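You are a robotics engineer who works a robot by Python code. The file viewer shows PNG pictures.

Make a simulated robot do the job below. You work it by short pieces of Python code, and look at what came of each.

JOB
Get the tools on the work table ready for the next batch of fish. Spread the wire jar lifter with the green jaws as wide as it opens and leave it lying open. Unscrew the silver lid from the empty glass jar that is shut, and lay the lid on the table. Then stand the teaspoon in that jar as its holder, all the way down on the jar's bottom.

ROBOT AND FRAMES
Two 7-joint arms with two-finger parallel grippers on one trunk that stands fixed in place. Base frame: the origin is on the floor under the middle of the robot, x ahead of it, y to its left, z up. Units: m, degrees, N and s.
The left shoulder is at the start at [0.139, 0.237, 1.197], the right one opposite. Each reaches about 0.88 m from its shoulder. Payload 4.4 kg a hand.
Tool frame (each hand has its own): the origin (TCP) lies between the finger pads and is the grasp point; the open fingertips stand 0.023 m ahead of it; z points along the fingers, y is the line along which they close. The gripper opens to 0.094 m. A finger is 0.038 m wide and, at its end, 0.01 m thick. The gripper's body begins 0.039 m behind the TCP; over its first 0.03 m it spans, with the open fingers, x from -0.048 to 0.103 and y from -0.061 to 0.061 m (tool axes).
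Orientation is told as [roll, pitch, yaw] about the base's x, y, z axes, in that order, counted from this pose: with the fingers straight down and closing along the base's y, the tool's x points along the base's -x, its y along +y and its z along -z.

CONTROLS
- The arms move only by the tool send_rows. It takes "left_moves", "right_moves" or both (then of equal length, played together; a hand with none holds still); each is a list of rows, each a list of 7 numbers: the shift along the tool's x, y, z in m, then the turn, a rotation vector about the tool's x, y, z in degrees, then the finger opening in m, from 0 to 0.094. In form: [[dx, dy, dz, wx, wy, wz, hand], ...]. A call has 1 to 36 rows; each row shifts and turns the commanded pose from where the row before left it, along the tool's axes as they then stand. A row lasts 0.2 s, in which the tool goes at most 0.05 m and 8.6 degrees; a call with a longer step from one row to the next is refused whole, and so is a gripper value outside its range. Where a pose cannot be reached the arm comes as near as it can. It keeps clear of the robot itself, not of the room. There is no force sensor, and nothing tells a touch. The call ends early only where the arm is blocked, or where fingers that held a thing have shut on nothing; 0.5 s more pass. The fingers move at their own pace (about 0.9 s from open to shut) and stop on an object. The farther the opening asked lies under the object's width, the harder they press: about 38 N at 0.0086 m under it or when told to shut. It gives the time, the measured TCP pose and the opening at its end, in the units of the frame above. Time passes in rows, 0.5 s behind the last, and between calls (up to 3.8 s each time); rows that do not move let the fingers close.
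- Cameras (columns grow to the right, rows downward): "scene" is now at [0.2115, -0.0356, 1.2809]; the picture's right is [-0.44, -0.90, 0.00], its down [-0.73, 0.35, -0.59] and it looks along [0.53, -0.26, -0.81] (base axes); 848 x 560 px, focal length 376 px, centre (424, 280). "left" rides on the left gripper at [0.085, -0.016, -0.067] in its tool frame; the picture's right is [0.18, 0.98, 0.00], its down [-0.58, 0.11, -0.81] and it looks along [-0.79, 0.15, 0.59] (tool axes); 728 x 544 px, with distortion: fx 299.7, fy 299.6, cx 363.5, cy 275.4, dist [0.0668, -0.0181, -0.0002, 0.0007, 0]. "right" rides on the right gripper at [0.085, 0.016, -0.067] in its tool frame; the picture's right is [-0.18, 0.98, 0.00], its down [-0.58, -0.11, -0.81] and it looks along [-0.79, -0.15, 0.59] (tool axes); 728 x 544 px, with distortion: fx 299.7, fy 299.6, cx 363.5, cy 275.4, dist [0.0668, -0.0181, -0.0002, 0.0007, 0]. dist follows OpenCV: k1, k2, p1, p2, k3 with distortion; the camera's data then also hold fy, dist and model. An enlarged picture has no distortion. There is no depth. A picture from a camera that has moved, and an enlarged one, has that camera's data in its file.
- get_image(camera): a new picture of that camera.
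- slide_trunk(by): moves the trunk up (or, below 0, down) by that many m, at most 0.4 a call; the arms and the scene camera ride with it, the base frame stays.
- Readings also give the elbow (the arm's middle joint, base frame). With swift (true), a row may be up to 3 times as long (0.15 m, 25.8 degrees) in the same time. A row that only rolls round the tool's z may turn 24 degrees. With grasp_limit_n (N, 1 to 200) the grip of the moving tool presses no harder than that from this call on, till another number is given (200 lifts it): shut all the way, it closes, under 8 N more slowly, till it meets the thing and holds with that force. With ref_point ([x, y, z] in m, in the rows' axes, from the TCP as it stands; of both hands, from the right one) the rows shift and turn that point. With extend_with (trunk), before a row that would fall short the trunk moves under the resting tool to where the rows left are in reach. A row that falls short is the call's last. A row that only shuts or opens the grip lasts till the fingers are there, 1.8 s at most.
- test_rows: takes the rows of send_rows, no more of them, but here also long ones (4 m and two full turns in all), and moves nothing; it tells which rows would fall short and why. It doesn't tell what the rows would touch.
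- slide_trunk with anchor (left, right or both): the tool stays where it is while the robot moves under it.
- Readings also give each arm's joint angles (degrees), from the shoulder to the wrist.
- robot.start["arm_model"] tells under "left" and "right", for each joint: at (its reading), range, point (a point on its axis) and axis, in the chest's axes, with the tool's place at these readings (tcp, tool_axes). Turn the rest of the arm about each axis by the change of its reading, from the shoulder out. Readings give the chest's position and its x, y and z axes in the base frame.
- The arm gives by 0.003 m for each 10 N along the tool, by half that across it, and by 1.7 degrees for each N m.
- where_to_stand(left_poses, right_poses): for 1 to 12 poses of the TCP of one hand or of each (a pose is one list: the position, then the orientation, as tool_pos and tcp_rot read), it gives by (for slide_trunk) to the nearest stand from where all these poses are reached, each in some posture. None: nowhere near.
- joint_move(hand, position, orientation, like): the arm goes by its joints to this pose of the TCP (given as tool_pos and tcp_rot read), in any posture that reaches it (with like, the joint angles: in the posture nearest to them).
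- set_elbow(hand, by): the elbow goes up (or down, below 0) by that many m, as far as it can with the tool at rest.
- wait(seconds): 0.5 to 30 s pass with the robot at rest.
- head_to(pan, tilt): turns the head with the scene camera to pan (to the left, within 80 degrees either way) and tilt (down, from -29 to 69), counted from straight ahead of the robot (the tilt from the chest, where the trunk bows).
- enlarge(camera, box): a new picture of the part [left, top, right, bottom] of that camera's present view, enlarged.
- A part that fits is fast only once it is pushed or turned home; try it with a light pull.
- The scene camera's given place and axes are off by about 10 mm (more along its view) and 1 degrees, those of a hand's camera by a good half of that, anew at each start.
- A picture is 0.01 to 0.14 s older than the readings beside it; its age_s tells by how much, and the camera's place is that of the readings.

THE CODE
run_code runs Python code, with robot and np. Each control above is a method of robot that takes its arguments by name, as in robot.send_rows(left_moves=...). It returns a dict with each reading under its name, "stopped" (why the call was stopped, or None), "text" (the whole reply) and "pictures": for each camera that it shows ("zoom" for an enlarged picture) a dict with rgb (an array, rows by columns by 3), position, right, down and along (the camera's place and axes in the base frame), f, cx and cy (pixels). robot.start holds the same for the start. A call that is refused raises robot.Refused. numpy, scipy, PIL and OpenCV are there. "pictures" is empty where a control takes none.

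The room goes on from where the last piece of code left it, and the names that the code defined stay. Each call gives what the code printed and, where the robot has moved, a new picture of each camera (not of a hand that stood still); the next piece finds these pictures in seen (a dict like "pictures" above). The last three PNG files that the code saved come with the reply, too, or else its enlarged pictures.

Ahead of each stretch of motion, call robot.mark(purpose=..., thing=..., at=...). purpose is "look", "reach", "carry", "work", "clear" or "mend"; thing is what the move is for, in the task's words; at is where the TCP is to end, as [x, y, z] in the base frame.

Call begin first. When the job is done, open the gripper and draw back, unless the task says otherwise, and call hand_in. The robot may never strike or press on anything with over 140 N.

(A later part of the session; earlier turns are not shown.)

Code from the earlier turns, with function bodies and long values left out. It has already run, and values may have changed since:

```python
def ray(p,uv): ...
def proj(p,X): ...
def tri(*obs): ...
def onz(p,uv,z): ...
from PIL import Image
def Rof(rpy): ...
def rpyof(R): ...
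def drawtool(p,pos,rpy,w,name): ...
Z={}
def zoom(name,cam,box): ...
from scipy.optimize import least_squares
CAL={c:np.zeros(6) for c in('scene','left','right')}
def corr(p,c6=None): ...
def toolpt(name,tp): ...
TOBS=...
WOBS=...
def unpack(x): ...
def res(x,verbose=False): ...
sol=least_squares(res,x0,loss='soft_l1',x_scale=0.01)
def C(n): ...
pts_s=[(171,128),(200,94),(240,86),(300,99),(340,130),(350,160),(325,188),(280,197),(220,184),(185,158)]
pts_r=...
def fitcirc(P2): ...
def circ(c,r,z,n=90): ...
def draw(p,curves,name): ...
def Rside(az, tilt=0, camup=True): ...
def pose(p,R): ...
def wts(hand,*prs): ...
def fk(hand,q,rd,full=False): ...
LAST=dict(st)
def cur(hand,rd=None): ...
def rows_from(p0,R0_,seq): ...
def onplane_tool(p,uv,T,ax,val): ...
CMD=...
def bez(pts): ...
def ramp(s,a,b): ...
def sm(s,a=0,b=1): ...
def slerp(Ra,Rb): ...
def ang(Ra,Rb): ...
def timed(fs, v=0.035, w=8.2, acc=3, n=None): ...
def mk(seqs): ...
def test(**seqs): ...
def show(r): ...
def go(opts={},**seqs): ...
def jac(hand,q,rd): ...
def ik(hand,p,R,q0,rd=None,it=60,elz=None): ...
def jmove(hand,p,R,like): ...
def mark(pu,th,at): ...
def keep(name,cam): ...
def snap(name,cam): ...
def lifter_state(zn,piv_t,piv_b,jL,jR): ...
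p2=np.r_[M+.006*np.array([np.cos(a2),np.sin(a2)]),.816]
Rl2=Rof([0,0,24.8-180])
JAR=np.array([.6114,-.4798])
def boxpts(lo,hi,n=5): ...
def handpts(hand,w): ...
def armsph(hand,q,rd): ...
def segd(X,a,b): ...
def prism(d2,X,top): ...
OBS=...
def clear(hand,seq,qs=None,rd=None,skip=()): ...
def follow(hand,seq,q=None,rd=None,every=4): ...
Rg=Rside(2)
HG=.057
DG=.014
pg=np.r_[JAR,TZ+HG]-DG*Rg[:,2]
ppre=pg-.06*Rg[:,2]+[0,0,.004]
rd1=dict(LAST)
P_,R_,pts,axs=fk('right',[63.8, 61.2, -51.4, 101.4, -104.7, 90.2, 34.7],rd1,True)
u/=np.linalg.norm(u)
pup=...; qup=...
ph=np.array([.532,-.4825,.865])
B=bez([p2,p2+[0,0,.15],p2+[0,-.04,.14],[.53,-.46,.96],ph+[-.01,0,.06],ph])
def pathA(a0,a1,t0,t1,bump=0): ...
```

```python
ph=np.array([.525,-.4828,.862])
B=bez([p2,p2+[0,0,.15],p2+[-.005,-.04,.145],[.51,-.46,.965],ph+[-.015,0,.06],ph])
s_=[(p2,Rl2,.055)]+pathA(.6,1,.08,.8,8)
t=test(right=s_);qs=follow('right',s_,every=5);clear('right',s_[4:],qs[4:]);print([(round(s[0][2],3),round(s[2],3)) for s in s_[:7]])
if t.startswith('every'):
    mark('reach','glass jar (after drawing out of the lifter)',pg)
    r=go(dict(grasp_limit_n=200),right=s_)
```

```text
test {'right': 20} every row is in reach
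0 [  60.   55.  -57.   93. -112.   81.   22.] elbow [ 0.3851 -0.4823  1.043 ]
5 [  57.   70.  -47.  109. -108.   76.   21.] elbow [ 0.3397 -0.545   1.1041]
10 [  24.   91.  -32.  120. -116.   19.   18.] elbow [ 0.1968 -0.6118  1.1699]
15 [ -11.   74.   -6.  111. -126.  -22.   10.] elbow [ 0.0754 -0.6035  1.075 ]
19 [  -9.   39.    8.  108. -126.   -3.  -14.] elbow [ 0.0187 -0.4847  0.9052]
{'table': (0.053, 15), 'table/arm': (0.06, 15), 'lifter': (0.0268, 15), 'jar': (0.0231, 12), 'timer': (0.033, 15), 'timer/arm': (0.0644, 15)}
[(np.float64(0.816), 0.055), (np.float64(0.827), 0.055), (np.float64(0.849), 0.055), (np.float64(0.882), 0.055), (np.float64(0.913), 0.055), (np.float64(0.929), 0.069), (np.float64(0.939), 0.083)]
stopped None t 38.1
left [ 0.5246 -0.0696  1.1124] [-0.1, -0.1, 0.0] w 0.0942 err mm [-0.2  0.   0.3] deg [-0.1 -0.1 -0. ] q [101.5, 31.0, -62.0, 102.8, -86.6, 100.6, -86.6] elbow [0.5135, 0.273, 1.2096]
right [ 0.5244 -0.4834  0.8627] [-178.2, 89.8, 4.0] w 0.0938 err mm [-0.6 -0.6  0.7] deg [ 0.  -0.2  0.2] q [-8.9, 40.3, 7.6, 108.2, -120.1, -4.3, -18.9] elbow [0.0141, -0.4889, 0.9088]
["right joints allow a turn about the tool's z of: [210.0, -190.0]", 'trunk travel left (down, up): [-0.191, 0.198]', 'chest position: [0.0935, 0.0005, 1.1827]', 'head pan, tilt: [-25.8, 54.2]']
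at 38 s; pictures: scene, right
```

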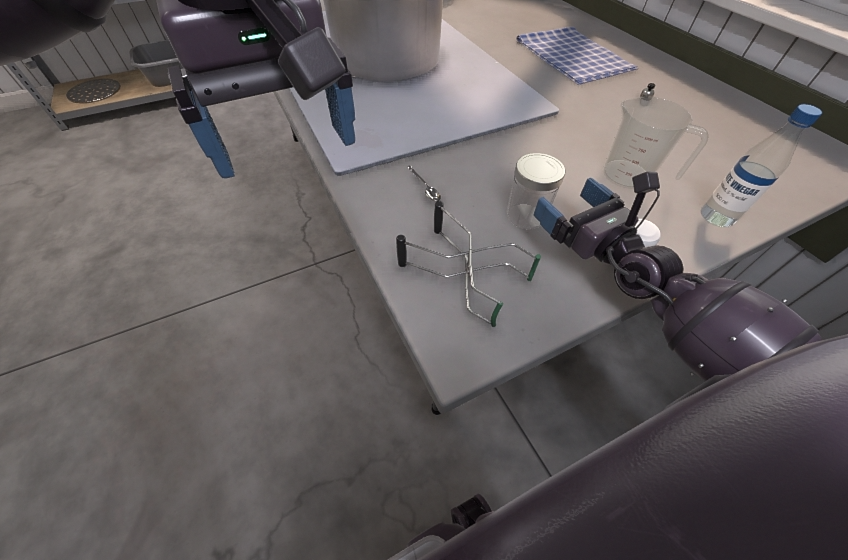

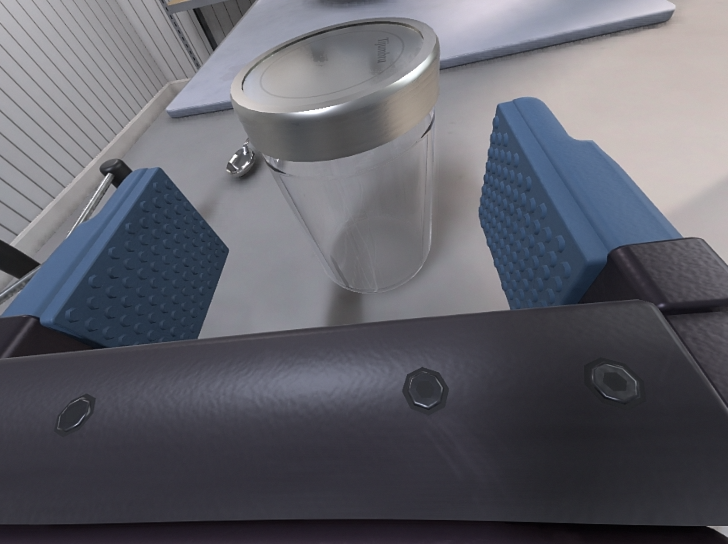

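```python
keep('R6','right');keep('S6','scene')
zoom('r8','right',[215,5,455,185]);zoom('r9','right',[250,150,450,300]);zoom('s11','scene',[370,170,560,340])
```

```text
at 38 s; pictures: 153_zoom.png, 154_zoom.png, 155_zoom.png
```

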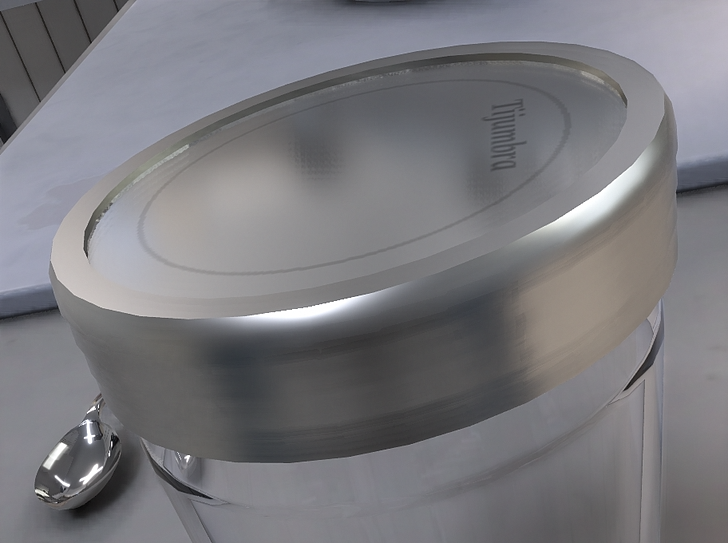

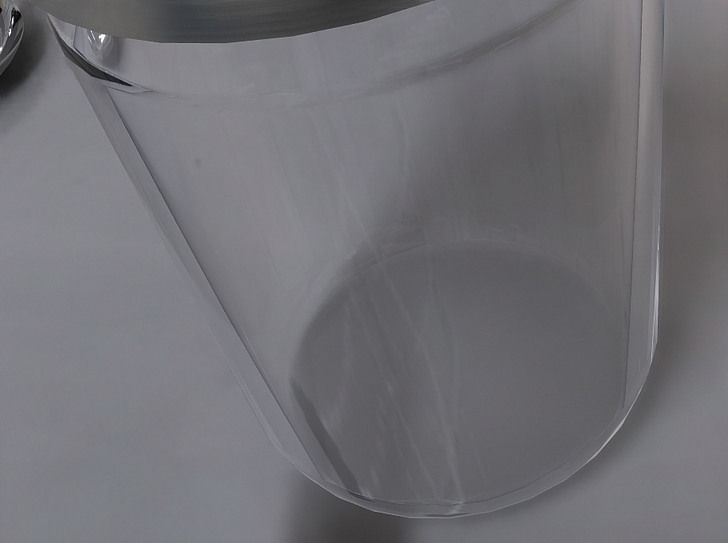

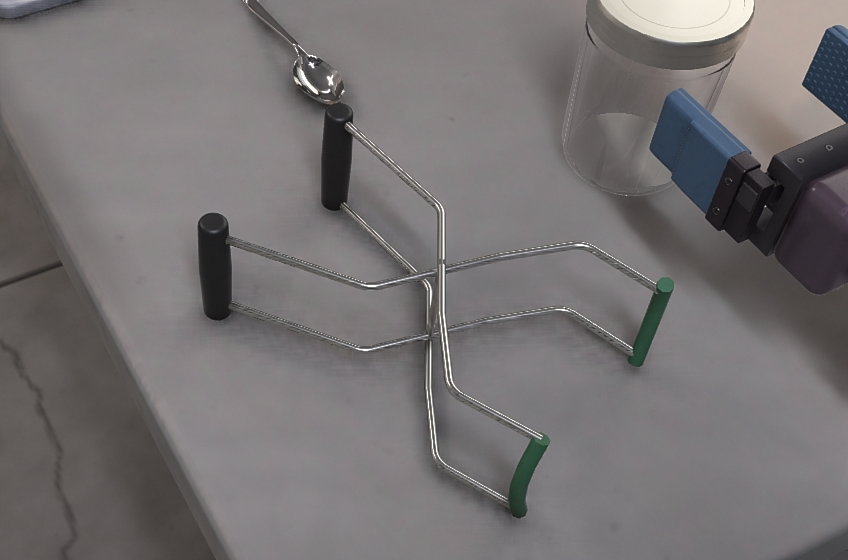

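```python
def fitring(obs,x0):
    def f(x): return [np.linalg.norm(onz(C(z),uv,x[2])[:2]-x[:2])-x[3] for z,uvs in obs for uv in uvs]
    s=least_squares(f,x0,x_scale=.01);return s.x,np.std(s.fun)
top8=[(50,260),(75,205),(150,148),(260,97),(400,55),(520,41),(610,52),(660,90),(660,130),(600,190),(490,252),(350,296),(220,317),(100,307)]
print('top',fitring([('r8',top8),('s_jar',pts_s),('r2',pts_r)],[.61,-.48,.878,.041]))
in8=[(139,232),(175,180),(290,118),(400,88),(490,79),(560,100),(567,130),(510,195),(400,246),(290,270),(190,271)]
ins=[(196,130),(215,108),(250,102),(295,118),(321,150),(305,177),(270,181),(220,163)]
inr=[(187,390),(215,357),(272,344),(330,359),(357,396),(330,430),(272,441),(215,427)]
print('inner ring',fitring([('r8',in8),('s_jar',ins),('r2',inr)],[.61,-.48,.878,.03]))
b8=[(135,433),(200,456),(290,462),(400,446),(500,412),(600,358),(660,300)]
bs=[(165,182),(200,211),(250,227),(300,226),(330,209)];br=[(165,315),(215,288),(272,280),(330,290),(380,320)]
print('lid bottom',fitring([('r8',b8),('s_jar',bs),('r2',br)],[.61,-.48,.86,.042]))
bb=[(290,460),(350,503),(440,517),(540,494),(610,440)]
print('jar bottom',fitring([('r9',bb),('r2',[(195,125),(230,98),(272,90),(320,99),(355,125)]),('s_jar',[(140,337),(170,363),(215,373),(255,362)])],[.61,-.48,.763,.04]))
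for z,uv in(('r9',(100,120)),('r9',(205,325)),('r9',(663,100)),('r9',(659,300)),('r8',(677,200)),('r8',(78,350))):
    o,d=ray(C(z),uv);n=np.array([-d[1],d[0]]);n/=np.linalg.norm(n);print(z,uv,n,(o[:2]-JAR)@n)
```

```text
top (array([ 0.6093, -0.4795,  0.8814,  0.0409]), np.float64(0.0018003310451646343))
inner ring (array([ 0.6098, -0.4796,  0.8804,  0.029 ]), np.float64(0.0018376178054547061))
lid bottom (array([ 0.6117, -0.4793,  0.8664,  0.0462]), np.float64(0.0016598713545086569))
jar bottom (array([ 0.6135, -0.48  ,  0.7588,  0.0354]), np.float64(0.0013973580740090261))
r9 (100, 120) [-0.4551  0.8904] 0.038523895384852014
r9 (205, 325) [-0.4517  0.8922] 0.037991973769717295
r9 (663, 100) [0.0946 0.9955] -0.04173545659705662
r9 (659, 300) [0.0875 0.9962] -0.04076321092444216
r8 (677, 200) [0.1119 0.9937] -0.044111053224253065
r8 (78, 350) [-0.4702  0.8826] 0.040870861482446334
at 38 s; pictures: none, as the robot has not moved
```

```python
T6=cur('right')
WOBS['lidT'].append(('r8',(503,106)));WOBS['lida'].append(('r8',(502,166)))
WOBS['hL_top'].append(('R1',(241,15)))
WOBS['bL_t'].append(('r6',(213,202)));WOBS['bR_t'].append(('r6',(430,184)));WOBS['bL_b'].append(('r6',(228,84)));WOBS['bR_b'].append(('r6',(411,47)))
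WOBS['piv_t']=[('s_lift',(407,234)),('r6',(337,290))]
WOBS['jR_top'].append(('r6',(488,484)));WOBS['jbR_t'].append(('r6',(523,389)))
WOBS['jL_top']=[('s_lift',(514,418)),('r6',(282,504))]
WOBS['sp_bowl']=[('s_spoon',(484,426)),('r2',(633,299)),('l1',(243,372)),('r8',(48,502))]
WOBS['boardL'].append(('R6',(167,109)));WOBS['boardR'].append(('R6',(675,6)))
TOBS+=[('s11',T6,('so',1,-1),(800,160)),('s11',T6,('si',1,-1),(829,148))]
names=list(WOBS)
x0=np.r_[sol.x[:25],np.concatenate([tri(*[(C(z),uv) for z,uv in WOBS[n]])[0] for n in names])]
sol=least_squares(res,x0,loss='soft_l1',x_scale=0.01)
cal,tp,P=unpack(sol.x)
print(sol.cost,tp)
for c in cal: print(c,cal[c][:3],np.degrees(cal[c][3:]))
for i,n in enumerate(names): print(n,P[n])
CAL.update(cal)
print('top',fitring([('r8',top8),('s_jar',pts_s),('r2',pts_r)],[.61,-.48,.878,.041]))
print('inner ring',fitring([('r8',in8),('s_jar',ins),('r2',inr)],[.61,-.48,.878,.03]))
print('lid bottom',fitring([('r8',b8),('s_jar',bs),('r2',br)],[.61,-.48,.86,.042]))
for z,uv in(('r9',(100,120)),('r9',(205,325)),('r9',(663,100)),('r9',(659,300)),('r8',(677,200)),('r8',(78,350))):
    o,d=ray(C(z),uv);n=np.array([-d[1],d[0]]);n/=np.linalg.norm(n);print(z,uv,n,(o[:2]-JAR)@n)
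```

```text
43.357539635789124 [ 0.0187  0.0228  0.0009  0.0269  0.0216  0.0393 -0.0481]
scene [ 0.0082 -0.0065 -0.0015] [1.0574 1.0787 0.2778]
left [ 0.0028 -0.0082  0.005 ] [-0.2818 -0.2823  0.1996]
right [0.0106 0.0045 0.0247] [ 0.3409 -0.0088  0.1012]
hR_top [ 0.668  -0.2794  0.833 ]
hL_top [ 0.6542 -0.2226  0.8319]
hR_wt [ 0.6624 -0.2818  0.828 ]
hR_wb [ 0.6612 -0.2808  0.7676]
hL_wt [ 0.6494 -0.2261  0.8181]
hL_wb [ 0.6474 -0.2251  0.7696]
bR_t [ 0.5864 -0.2974  0.8278]
bL_t [ 0.5738 -0.2482  0.8228]
bR_b [ 0.5861 -0.2971  0.7676]
bL_b [ 0.5732 -0.2483  0.771 ]
jR_top [ 0.4644 -0.3421  0.8276]
jbR_t [ 0.5116 -0.3418  0.8229]
sp_tip [ 0.8578 -0.3398  0.7665]
sp_neck [ 0.7699 -0.3401  0.7776]
lidc [ 0.6102 -0.4794  0.8807]
lidT [ 0.6223 -0.5018  0.8804]
lida [ 0.6016 -0.5017  0.8804]
crack [ 1.358  -0.1041 -0.    ]
crack2 [ 1.6478 -0.1673 -0.    ]
boardL [ 0.9009 -0.185   0.7711]
boardR [ 0.8971 -0.7874  0.7711]
red [ 0.4592 -0.5689  0.792 ]
spot [ 0.6836 -0.4026  0.7639]
spot2 [ 0.6815 -0.1804  0.7639]
piv_t [ 0.5538 -0.2798  0.829 ]
jL_top [ 0.4447 -0.2704  0.8275]
sp_bowl [ 0.7186 -0.3407  0.7744]
top (array([ 0.6116, -0.4805,  0.8811,  0.0412]), np.float64(0.0009220958497225925))
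inner ring (array([ 0.6121, -0.4806,  0.8801,  0.0292]), np.float64(0.0009958212132553182))
lid bottom (array([ 0.6118, -0.4802,  0.8656,  0.0442]), np.float64(0.0007467252915861855))
r9 (100, 120) [-0.459   0.8884] 0.0391063172842918
r9 (205, 325) [-0.4559  0.89  ] 0.03861993309405257
r9 (663, 100) [0.092  0.9958] -0.04149763439924556
r9 (659, 300) [0.0854 0.9963] -0.04058196185728678
r8 (677, 200) [0.1088 0.9941] -0.04380959108592678
r8 (78, 350) [-0.4739  0.8806] 0.041422763101052494
at 38 s; pictures: none, as the robot has not moved
```

```python
TZ=.7625;JAR=np.array([.6116,-.4809])
pg=np.r_[JAR,TZ+HG]-DG*Rg[:,2]
mark('reach','glass jar',pg)
r=robot.set_elbow(hand='right',by=.09);show(r)
p0=CMD['right'][0]
B=bez([p0,pg-.06*Rg[:,2]+[0,0,.008],pg])
s_,=timed([lambda s:(B(s),Rg,.094)],v=.018)
t=test(right=s_);qs=follow('right',s_);clear('right',s_,qs)
if t.startswith('every') and fk('right',qs[-1],LAST,True)[2][3][2]>.91 and np.linalg.norm(cur('right')[0]-p0)<.003:
    r=go(right=s_)
    zoom('s12','scene',[480,130,720,300])
```

```text
stopped None t 39.7
left [ 0.5248 -0.0703  1.1123] [-0.1, -0.1, 0.0] w 0.0942 err mm [ 0.  -0.7  0.2] deg [-0.1 -0.1 -0. ] q [101.6, 31.0, -61.9, 102.9, -86.6, 100.7, -86.5] elbow [0.5127, 0.2698, 1.209]
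right [ 0.5247 -0.4834  0.8622] [-158.6, 89.7, 23.5] w 0.0938 err mm [-0.3 -0.6  0.2] deg [ 0.1 -0.3  0.1] q [-8.5, 61.4, -9.6, 108.4, -86.1, -26.6, -38.2] elbow [0.0517, -0.5732, 0.9995]
['trunk travel left (down, up): [-0.191, 0.198]', 'chest position: [0.0938, -0.0008, 1.1815]', 'head pan, tilt: [-25.8, 54.2]']
test {'right': 7} every row is in reach
0 [ -8.  61. -10. 108. -86. -27. -39.] elbow [ 0.0579 -0.57    0.9953]
4 [  3.  57. -16.  97. -92. -25. -34.] elbow [ 0.1075 -0.5542  0.9621]
6 [  6.  56. -17.  94. -92. -24. -33.] elbow [ 0.1229 -0.55    0.956 ]
{'table': (0.008, 6), 'table/arm': (0.0072, 6), 'lifter': (0.0254, 1), 'lifter/arm': (0.0431, 6), 'jar': (0.0051, 6), 'timer': (0.027, 1), 'timer/arm': (0.0251, 6)}
stopped None t 41.5
left [ 0.5253 -0.07    1.1123] [-0.1, -0.1, 0.0] w 0.0942 err mm [ 0.5 -0.4  0.2] deg [-0.1 -0.1 -0. ] q [101.6, 31.0, -61.9, 102.9, -86.5, 100.7, -86.5] elbow [0.5128, 0.2691, 1.2079]
right [ 0.5969 -0.4803  0.8198] [-166.6, 89.8, 15.7] w 0.0938 err mm [-0.7  1.1  0.3] deg [ 0.1 -0.2  0.3] q [5.9, 56.1, -17.3, 94.2, -93.4, -24.2, -32.5] elbow [0.1204, -0.5487, 0.9569]
["right joints allow a turn about the tool's z of: [200.0, -190.0]", 'trunk travel left (down, up): [-0.191, 0.198]', 'chest position: [0.0936, -0.0004, 1.1819]', 'head pan, tilt: [-25.8, 54.2]']
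at 42 s; pictures: scene, right, 159_zoom.png
```

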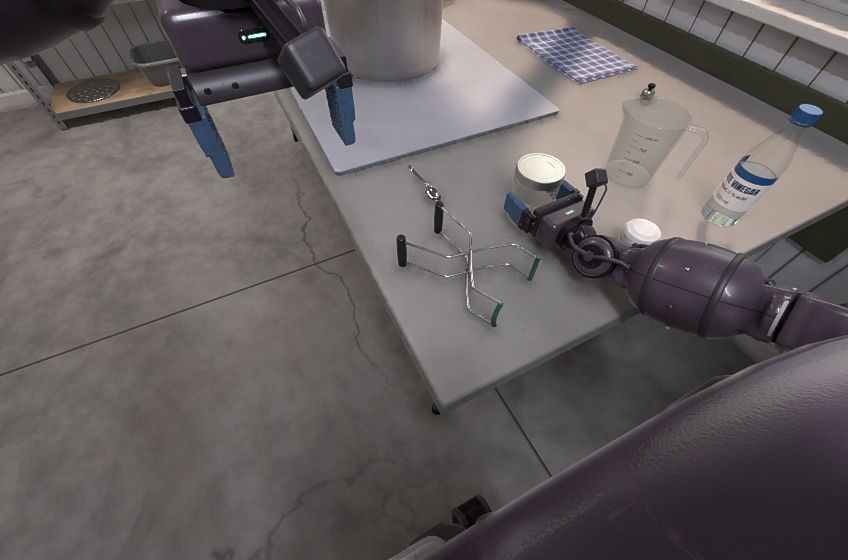

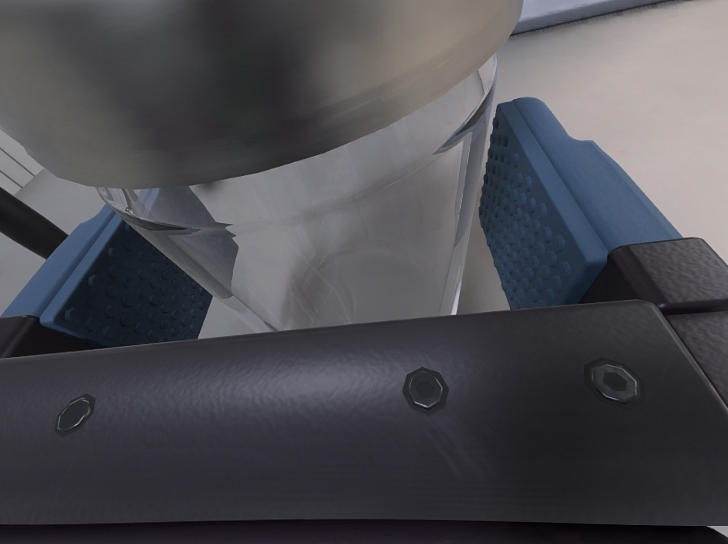

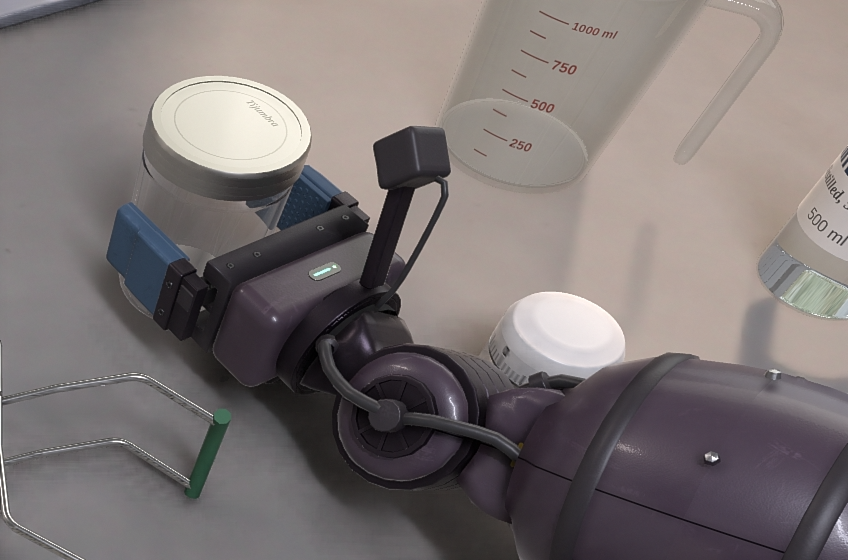

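```python
keep('R7','right');T7=cur('right')
lb=[(70,177),(140,187),(215,181),(290,163),(370,132),(440,96),(490,58)]
for z in(.8615,.863,.8645):
    c,r_,e=fitcirc([onz(C('R7'),uv,z) for uv in lb]);print(z,c,r_,e,T7[1].T@(np.r_[c,z]-T7[0]))
for uv in((381,188),(374,143),(410,126),(443,129),(449,172)):
    print(uv,[onplane_tool(C('s12'),uv,T7,1,y) for y in(.004,.03)])
r=go(right=[(pg,Rg,.084),(pg,Rg,.078),(pg,Rg,.06)])
snap('R8','right');
```

```text
0.8615 [ 0.6212 -0.4779] 0.047907480099089385 0.00013777356623009466 [ 0.0416 -0.0015  0.0245]
0.863 [ 0.6151 -0.4799] 0.04422643695416899 0.00012718752746394377 [0.0431 0.0003 0.0184]
0.8645 [ 0.609  -0.4819] 0.04054539380927805 0.0001166014886977135 [0.0447 0.002  0.0122]
(381, 188) [array([ 0.0861,  0.004 , -0.0818]), array([ 0.0644,  0.03  , -0.0657])]
(374, 143) [array([ 0.103 ,  0.004 , -0.0686]), array([ 0.0823,  0.03  , -0.0516])]
(410, 126) [array([ 0.1216,  0.004 , -0.0822]), array([ 0.1019,  0.03  , -0.066 ])]
(443, 129) [array([ 0.1302,  0.004 , -0.0978]), array([ 0.111 ,  0.03  , -0.0825])]
(449, 172) [array([ 0.1152,  0.004 , -0.1096]), array([ 0.0951,  0.03  , -0.095 ])]
stopped None t 43.3
left [ 0.5254 -0.0701  1.1121] [-0.1, -0.1, 0.0] w 0.0942 err mm [ 0.6 -0.5  0. ] deg [-0.1 -0.1 -0. ] q [101.6, 31.0, -61.9, 102.9, -86.5, 100.7, -86.5] elbow [0.5159, 0.27, 1.2073]
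right [ 0.5969 -0.4804  0.8198] [-151.8, 89.8, 30.4] w 0.0776 err mm [-0.7  1.   0.3] deg [ 0.1 -0.2  0.2] q [5.9, 56.1, -17.2, 94.3, -93.3, -24.1, -32.6] elbow [0.1204, -0.5487, 0.9569]
["right joints allow a turn about the tool's z of: [200.0, -190.0]", 'trunk travel left (down, up): [-0.191, 0.198]', 'chest position: [0.0937, -0.0004, 1.1819]', 'head pan, tilt: [-25.8, 54.2]']
at 43 s; pictures: scene, right
```

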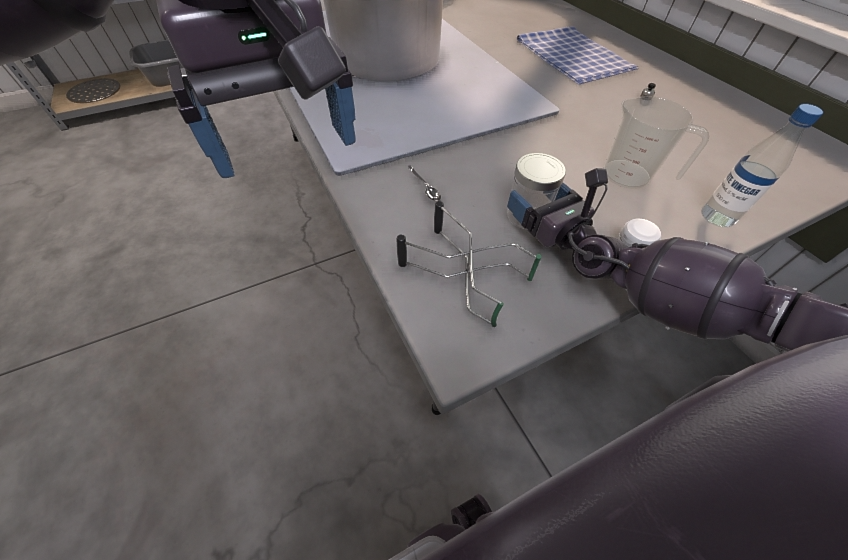

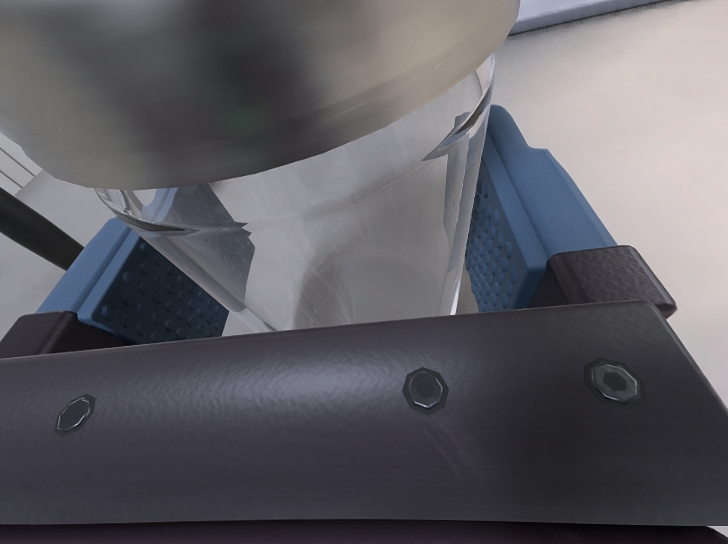

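```python
from scipy.spatial import cKDTree
DG=.0153;WR=.06
JT=np.vstack([np.c_[np.full(36,x),.0425*np.cos(t),DG+.0425*np.sin(t)] for x in np.linspace(-.057,.0613,7) for t in [np.linspace(0,2*np.pi,36)]])
def handgap(ls,rs,jar=True):
    out=[]
    for (pl_,Rl_,wl),(pr_,Rr_,wr) in zip(ls,rs):
        A=handpts('left',wl)@Rl_.T+pl_;B_=(np.vstack([handpts('right',.078),JT]) if jar else handpts('right',.078))@Rr_.T+pr_
        out.append(cKDTree(A).query(B_)[0].min())
    return np.round(out,3)
MJ=np.array([.56,-.205,.88]);Rm=Rside(32)
pm=MJ+[0,0,HG]-DG*Rm[:,2];pl=MJ+[0,0,.1185-.0145+.023];plh=pl+[0,0,.045];Y0=-70
Br=bez([pg,pg+[0,0,.10],pg+[-.01,.03,.125],pm]);L0=CMD['left'][0];Bl=bez([L0,plh+[0,.01,.06],plh])
rs,ls=timed([lambda s:(Br(s),Rside(2+30*sm(s,.25,1)),WR),lambda s:(Bl(ramp(s,.2,1)),Rof([0,0,Y0*ramp(s,.1,.95)]),.094)],v=.03)
qs=follow('right',rs);clear('right',rs[1:],qs[1:],skip=('jar',))
print('jar-lifter',min(OBS['lifter'](JT@R.T+p).min() for p,R,w in rs));print(handgap(ls,rs))
ex=[(pl,Rof([0,0,Y0]),.094)]+[(pl,Rof([0,0,Y0+47*k]),.084) for k in range(1,8)]
print(handgap(ex,[rs[-1]]*8,False))
test(right=rs+[rs[-1]]*8,left=ls+ex);follow('left',ls+ex);
```

```text
0 [  5.  56. -16.  96. -91. -23. -35.] elbow [ 0.1195 -0.5504  0.9575]
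4 [  2.  63. -12. 108. -68. -22. -54.] elbow [ 0.1125 -0.5753  0.9972]
8 [  3.  61. -11. 117. -80.  -8. -45.] elbow [ 0.1138 -0.5695  0.9869]
12 [ 17.  66. -33. 125. -61. -21. -66.] elbow [ 0.1813 -0.5749  1.0075]
14 [ 21.  65. -39. 127. -56. -25. -72.] elbow [ 0.2002 -0.568   1.002 ]
{'table': (0.037, 0), 'table/arm': (0.0336, 0), 'lifter': (0.0406, 1), 'lifter/arm': (0.0462, 13), 'timer': (0.0483, 0), 'timer/arm': (0.0298, 0)}
jar-lifter 0.04516353650513824
[0.375 0.364 0.349 0.308 0.267 0.225 0.182 0.143 0.109 0.081 0.058 0.043 0.031 0.013 0.009]
[0.008 0.014 0.015 0.021 0.014 0.017 0.027 0.021]
test {'right': 23, 'left': 23} every row is in reach
0 [102.  31. -62. 103. -87. 101. -87.] elbow [0.5139 0.271  1.2081]
4 [ 104.   23.  -63.   93.  -89.  100. -113.] elbow [0.5151 0.2171 1.2088]
8 [ 106.   14.  -66.   79.  -91.   97. -146.] elbow [0.5065 0.1536 1.2019]
12 [ 105.   11.  -68.   75.  -93.   95. -164.] elbow [0.5024 0.1373 1.1901]
16 [ 100.    9.  -69.   75.  -98.   93. -118.] elbow [0.4999 0.1366 1.1558]
20 [  94.    6.  -60.   75. -107.  101.   68.] elbow [0.4909 0.1306 1.1132]
22 [  88.    2.  -52.   75. -117.  108.  160.] elbow [0.4772 0.1195 1.0778]
at 43 s; pictures: scene
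```

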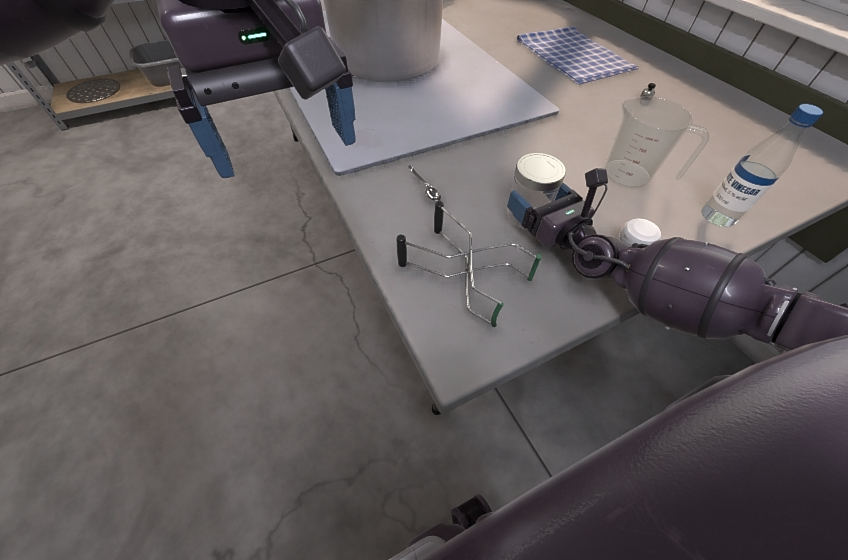

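```python
plh=pl+[0,0,.072];Bl=bez([L0,plh+[0,.02,.035],plh])
rs,ls=timed([lambda s:(Br(s),Rside(2+30*sm(s,.25,1)),WR),lambda s:(Bl(sm(s,.1,1)),Rof([0,0,Y0*sm(s,.05,1)]),.094)],v=.03)
print(handgap(ls,rs));t=test(right=rs,left=ls)
if t.startswith('every'):
    mark('carry','glass jar, to the left hand',pm)
    r=go(right=rs,left=ls)
```

```text
[0.375 0.364 0.336 0.3   0.266 0.233 0.2   0.168 0.136 0.108 0.084 0.067 0.058 0.032 0.018 0.014]
test {'right': 16, 'left': 16} every row is in reach
stopped None t 47.0
left [ 0.5599 -0.2062  1.0793] [0.1, -0.2, -70.0] w 0.0942 err mm [-0.1 -1.2  0.3] deg [-0.2 -0.2  0. ] q [108.0, 11.4, -68.6, 74.5, -89.8, 94.7, -164.6] elbow [0.5016, 0.1356, 1.2111]
right [ 0.5464 -0.2127  0.9375] [-139.9, 89.9, 72.1] w 0.0776 err mm [-0.6  0.4  0.5] deg [ 0.1 -0.  -0. ] q [20.9, 64.8, -38.9, 126.9, -55.6, -25.0, -72.5] elbow [0.1993, -0.5685, 1.0061]
["left joints allow a turn about the tool's z of: [0.0, -330.0]", "right joints allow a turn about the tool's z of: [360.0, -120.0]", 'trunk travel left (down, up): [-0.191, 0.198]', 'chest position: [0.0925, 0.0004, 1.1831]', 'head pan, tilt: [-25.8, 54.2]']
at 47 s; pictures: scene, right, left
```

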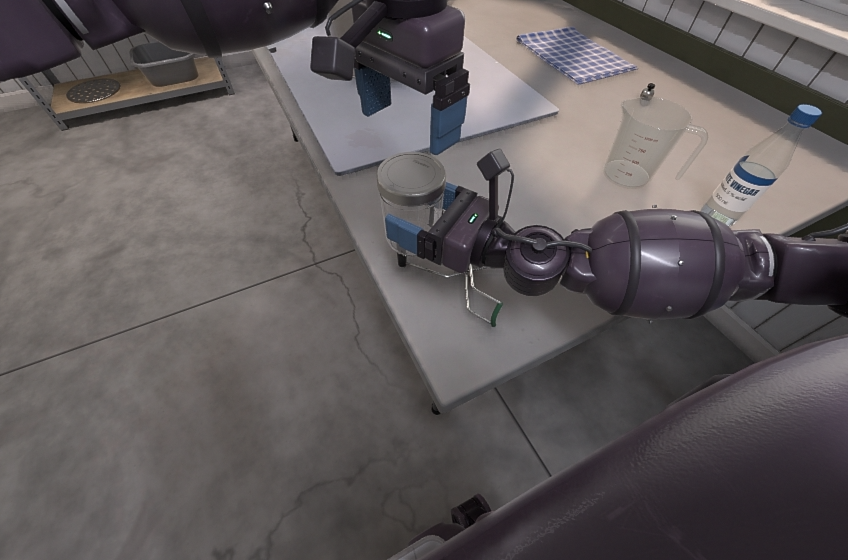

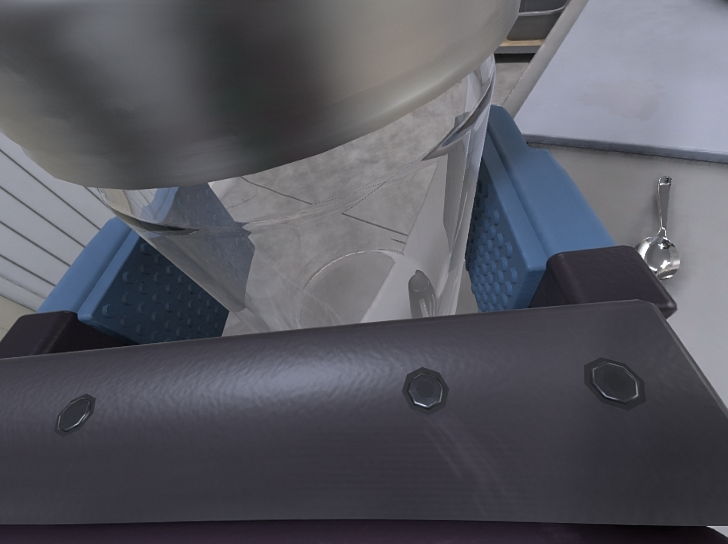

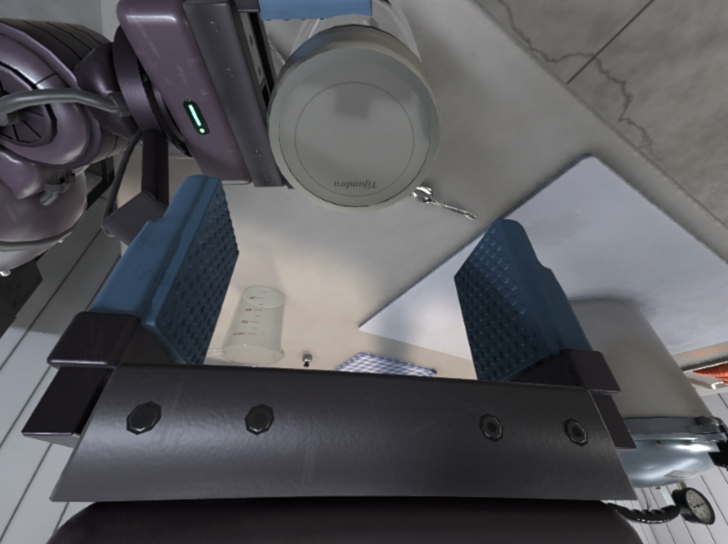

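```python
keep('L9','left');keep('R9','right');keep('S9','scene')
zoom('l9','left',[250,10,460,220]);zoom('s13','scene',[350,110,530,270])
Tr=cur('right');Tl=cur('left')
c=Tr[0]+Tr[1]@[.0613,0,DG];print('lid top centre predicted',c)
cs=[circ(c,.0292,c[2]-.001),circ(c,.0412,c[2]),circ(c,.0425,c[2]-.0176)]
draw(C('l9'),cs,'a.png');draw(C('s13'),cs,'b.png')
```

```text
lid top centre predicted [ 0.5593 -0.2047  0.9988]
at 47 s; pictures: a.png, b.png
```

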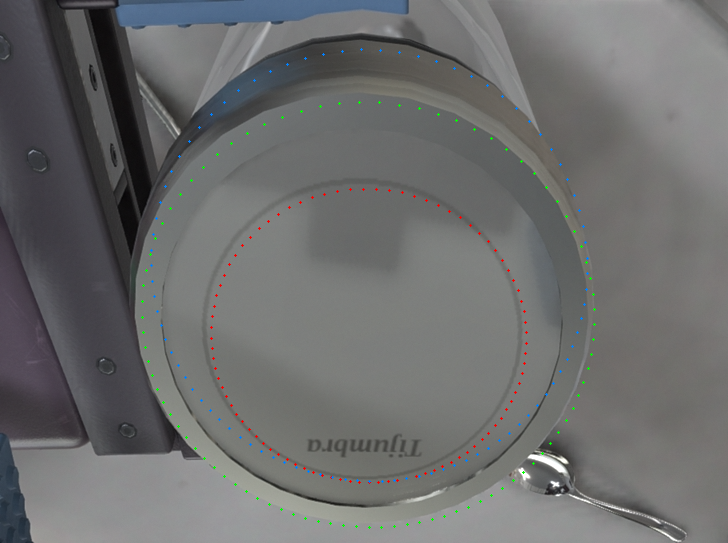

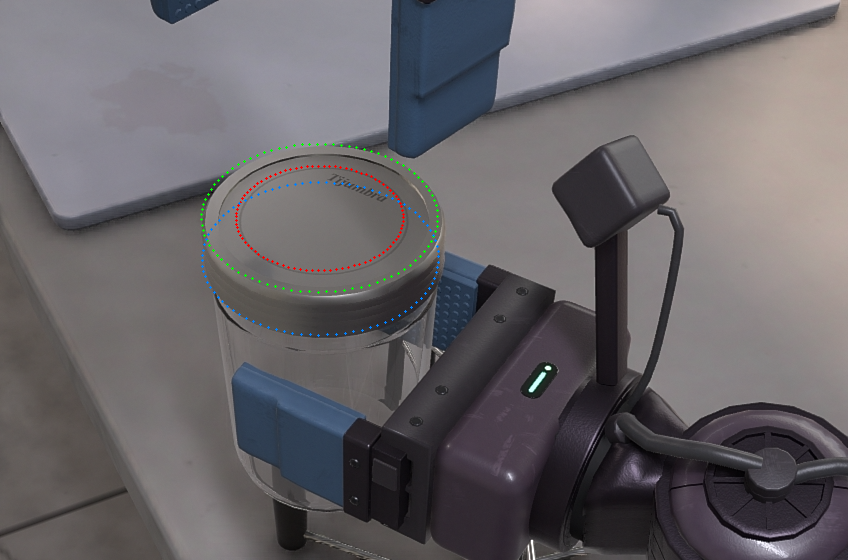

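```python
pl=np.array([.5588,-.2038,1.0070]);p0=CMD['left'][0];RL0=Rof([0,0,Y0])
B=bez([p0,np.r_[pl[:2],1.05],pl])
s_,=timed([lambda s:(B(s),RL0,.094)],v=.016)
mark('reach','silver lid',pl)
r=go(left=s_)
if not r['stopped'] and np.linalg.norm(cur('left')[0]-pl)<.002 and np.linalg.norm(cur('right')[0]-Tr[0])<.0015:
    r=go(left=[(pl,RL0,.087),(pl,RL0,.065)])
    zoom('s14','scene',[330,90,530,270]);snap('R10','right');Image.fromarray(Z['R10']['rgb']).save('a.png');Image.fromarray(Z['s14']['rgb']).save('b.png')
```

```text
stopped None t 48.8
left [ 0.5588 -0.2053  1.0075] [0.1, -0.2, -70.0] w 0.0942 err mm [ 0.  -1.5  0.5] deg [-0.2 -0.2  0. ] q [102.9, 10.1, -73.0, 75.0, -93.8, 89.6, -164.3] elbow [0.5016, 0.1362, 1.172]
right [ 0.5464 -0.2127  0.9378] [-135.3, 90.0, 76.6] w 0.0776 err mm [-0.6  0.4  0.8] deg [ 0.   0.  -0.1] q [21.0, 64.9, -38.9, 127.0, -55.5, -25.1, -72.5] elbow [0.1985, -0.5647, 1.0031]
["left joints allow a turn about the tool's z of: [0.0, -340.0]", 'trunk travel left (down, up): [-0.191, 0.198]', 'chest position: [0.0926, 0.0004, 1.183]', 'head pan, tilt: [-25.8, 54.2]']
stopped None t 50.0
left [ 0.5584 -0.2052  1.0076] [-0.1, 0.0, -70.0] w 0.0854 err mm [-0.4 -1.4  0.6] deg [-0.   0.1 -0. ] q [102.8, 10.1, -72.9, 75.0, -93.8, 89.6, -164.4] elbow [0.5016, 0.1362, 1.172]
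right [ 0.5469 -0.2123  0.9376] [-21.3, 89.9, -169.2] w 0.0776 err mm [-0.1  0.8  0.6] deg [-0.   0.1  0.1] q [21.3, 65.0, -39.2, 126.9, -55.0, -25.2, -72.8] elbow [0.202, -0.5663, 1.0026]
["left joints allow a turn about the tool's z of: [0.0, -340.0]", 'trunk travel left (down, up): [-0.191, 0.198]', 'chest position: [0.0925, 0.0004, 1.183]', 'head pan, tilt: [-25.8, 54.2]']
at 50 s; pictures: scene, right, left, a.png, b.png
```

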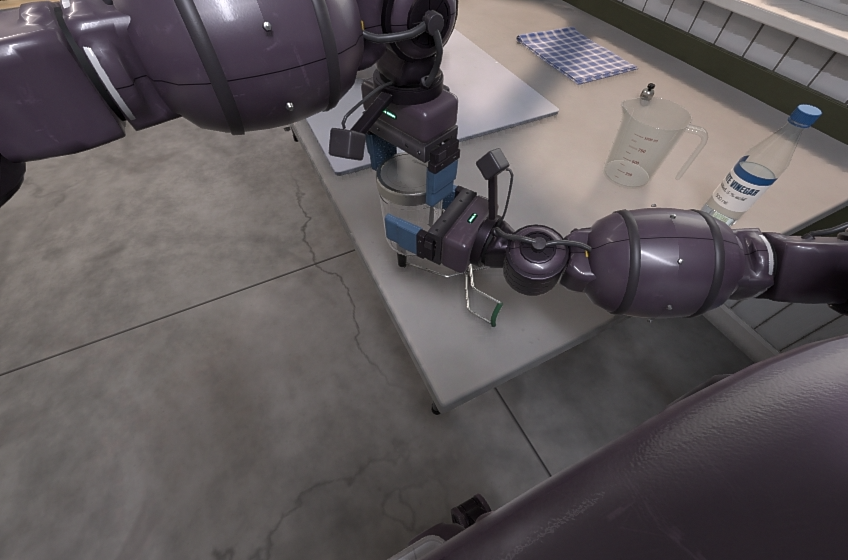

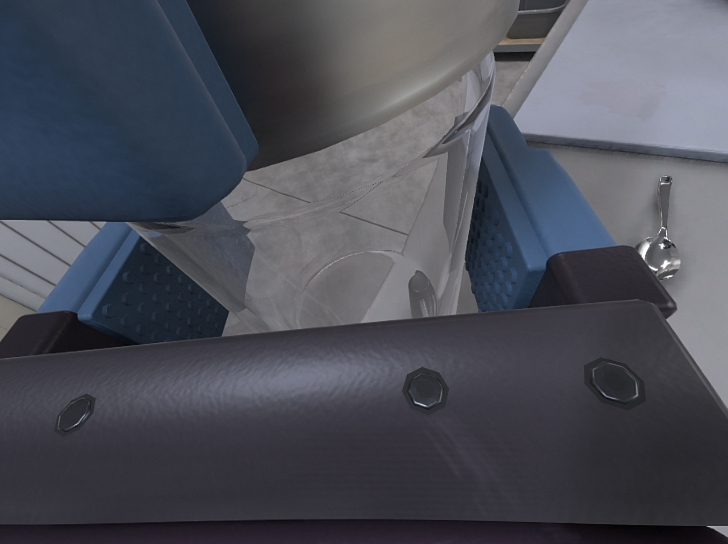

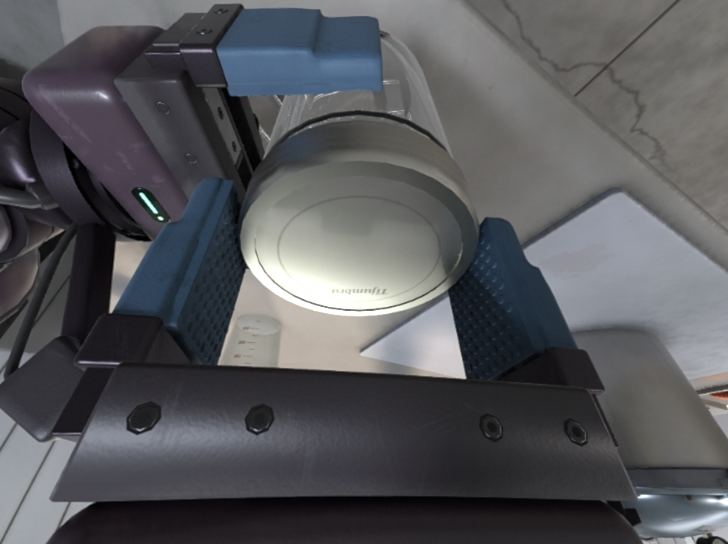

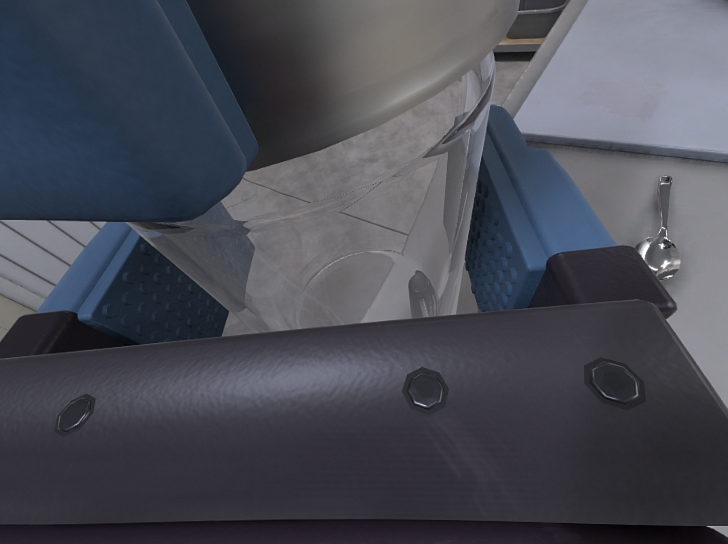

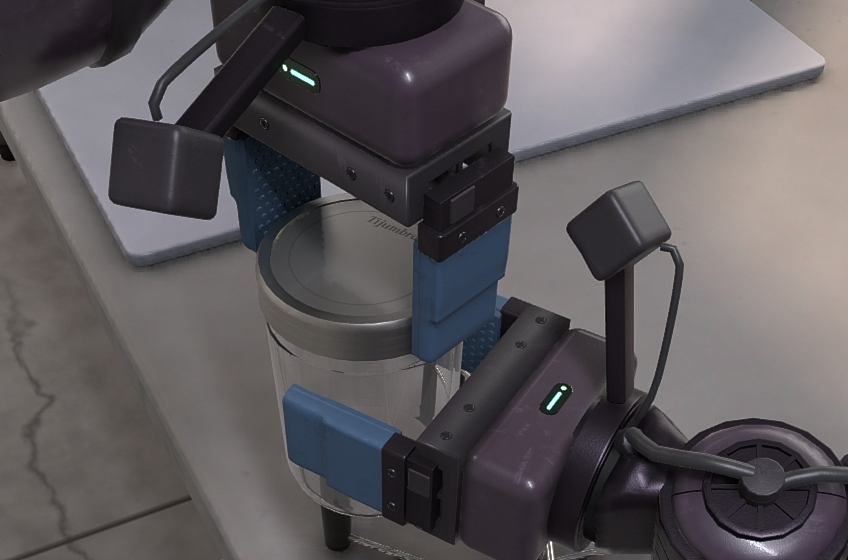

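```python
keep('L10','left')
Tr=cur('right');Tl=cur('left')
def cube(hand,T,back=.013,h=.012):
    s=1 if hand=='right' else -1
    M=np.array([[-.18*s,.98,0],[-.58,-.11*s,-.81],[-.79,-.15*s,.59]]).T
    c=np.array([.085,.016*s,-.067])-back*M[:,2]
    g=boxpts((-h,-h,-h),(h,h,h),9);g=g[(np.abs(np.abs(g)-h)<1e-9).sum(1)>=2]
    X=g@M.T+c;print(hand,X.min(0),X.max(0));return X@T[1].T+T[0]
draw(C('s14'),[cube('left',Tl),cube('right',Tr)],'a.png');draw(C('L10'),[cube('right',Tr)],'b.png')
```

```text
left [ 0.0767 -0.0328 -0.0915] [ 0.1139 -0.0031 -0.0579]
right [ 0.0767  0.0031 -0.0915] [ 0.1139  0.0328 -0.0579]
right [ 0.0767  0.0031 -0.0915] [ 0.1139  0.0328 -0.0579]
at 50 s; pictures: a.png, b.png
```

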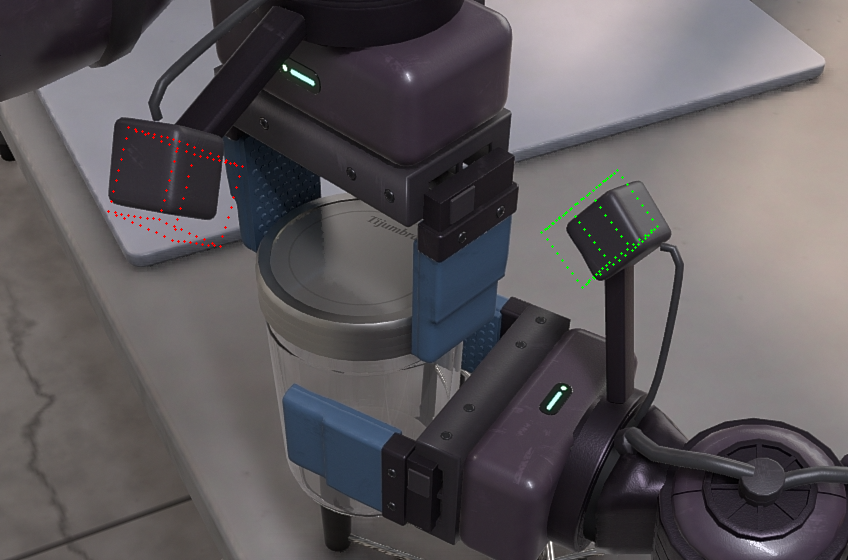

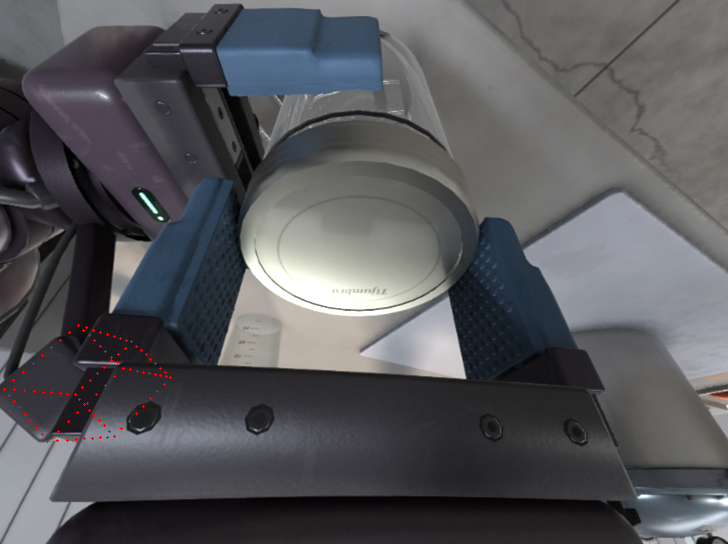

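```python
WL=.065;turned=0
zoom('r10','right',[270,20,530,215])
mark('work','unscrew the silver lid',pl+[0,0,.004])
a=np.cumsum([2,4,6,8,10,12,12,12,12,8,4])
s_=[(pl+[0,0,.003*x/360],Rof([0,0,Y0+x]),WL) for x in a]
r=go(left=s_);turned=a[-1]
zoom('r11','right',[270,20,530,215])
```

```text
stopped None t 52.7
left [ 0.5582 -0.2041  1.0102] [0.2, 0.1, 20.3] w 0.0853 err mm [-0.6 -0.3  2.5] deg [0.2 0.2 0.3] q [101.6, 9.6, -70.9, 74.9, -95.6, 91.6, -74.4] elbow [0.4986, 0.14, 1.1653]
right [ 0.5465 -0.2128  0.9372] [98.3, 89.8, -49.5] w 0.0771 err mm [-0.5  0.3  0.2] deg [-0.2 -0.1  0.2] q [21.0, 64.9, -38.8, 126.9, -55.7, -24.9, -72.5] elbow [0.2008, -0.5667, 1.0039]
["left joints allow a turn about the tool's z of: [90.0, -250.0]", 'trunk travel left (down, up): [-0.191, 0.198]', 'chest position: [0.0928, 0.0004, 1.1826]', 'head pan, tilt: [-25.8, 54.2]']
at 53 s; pictures: scene, right, left, 176_zoom.png, 178_zoom.png
```

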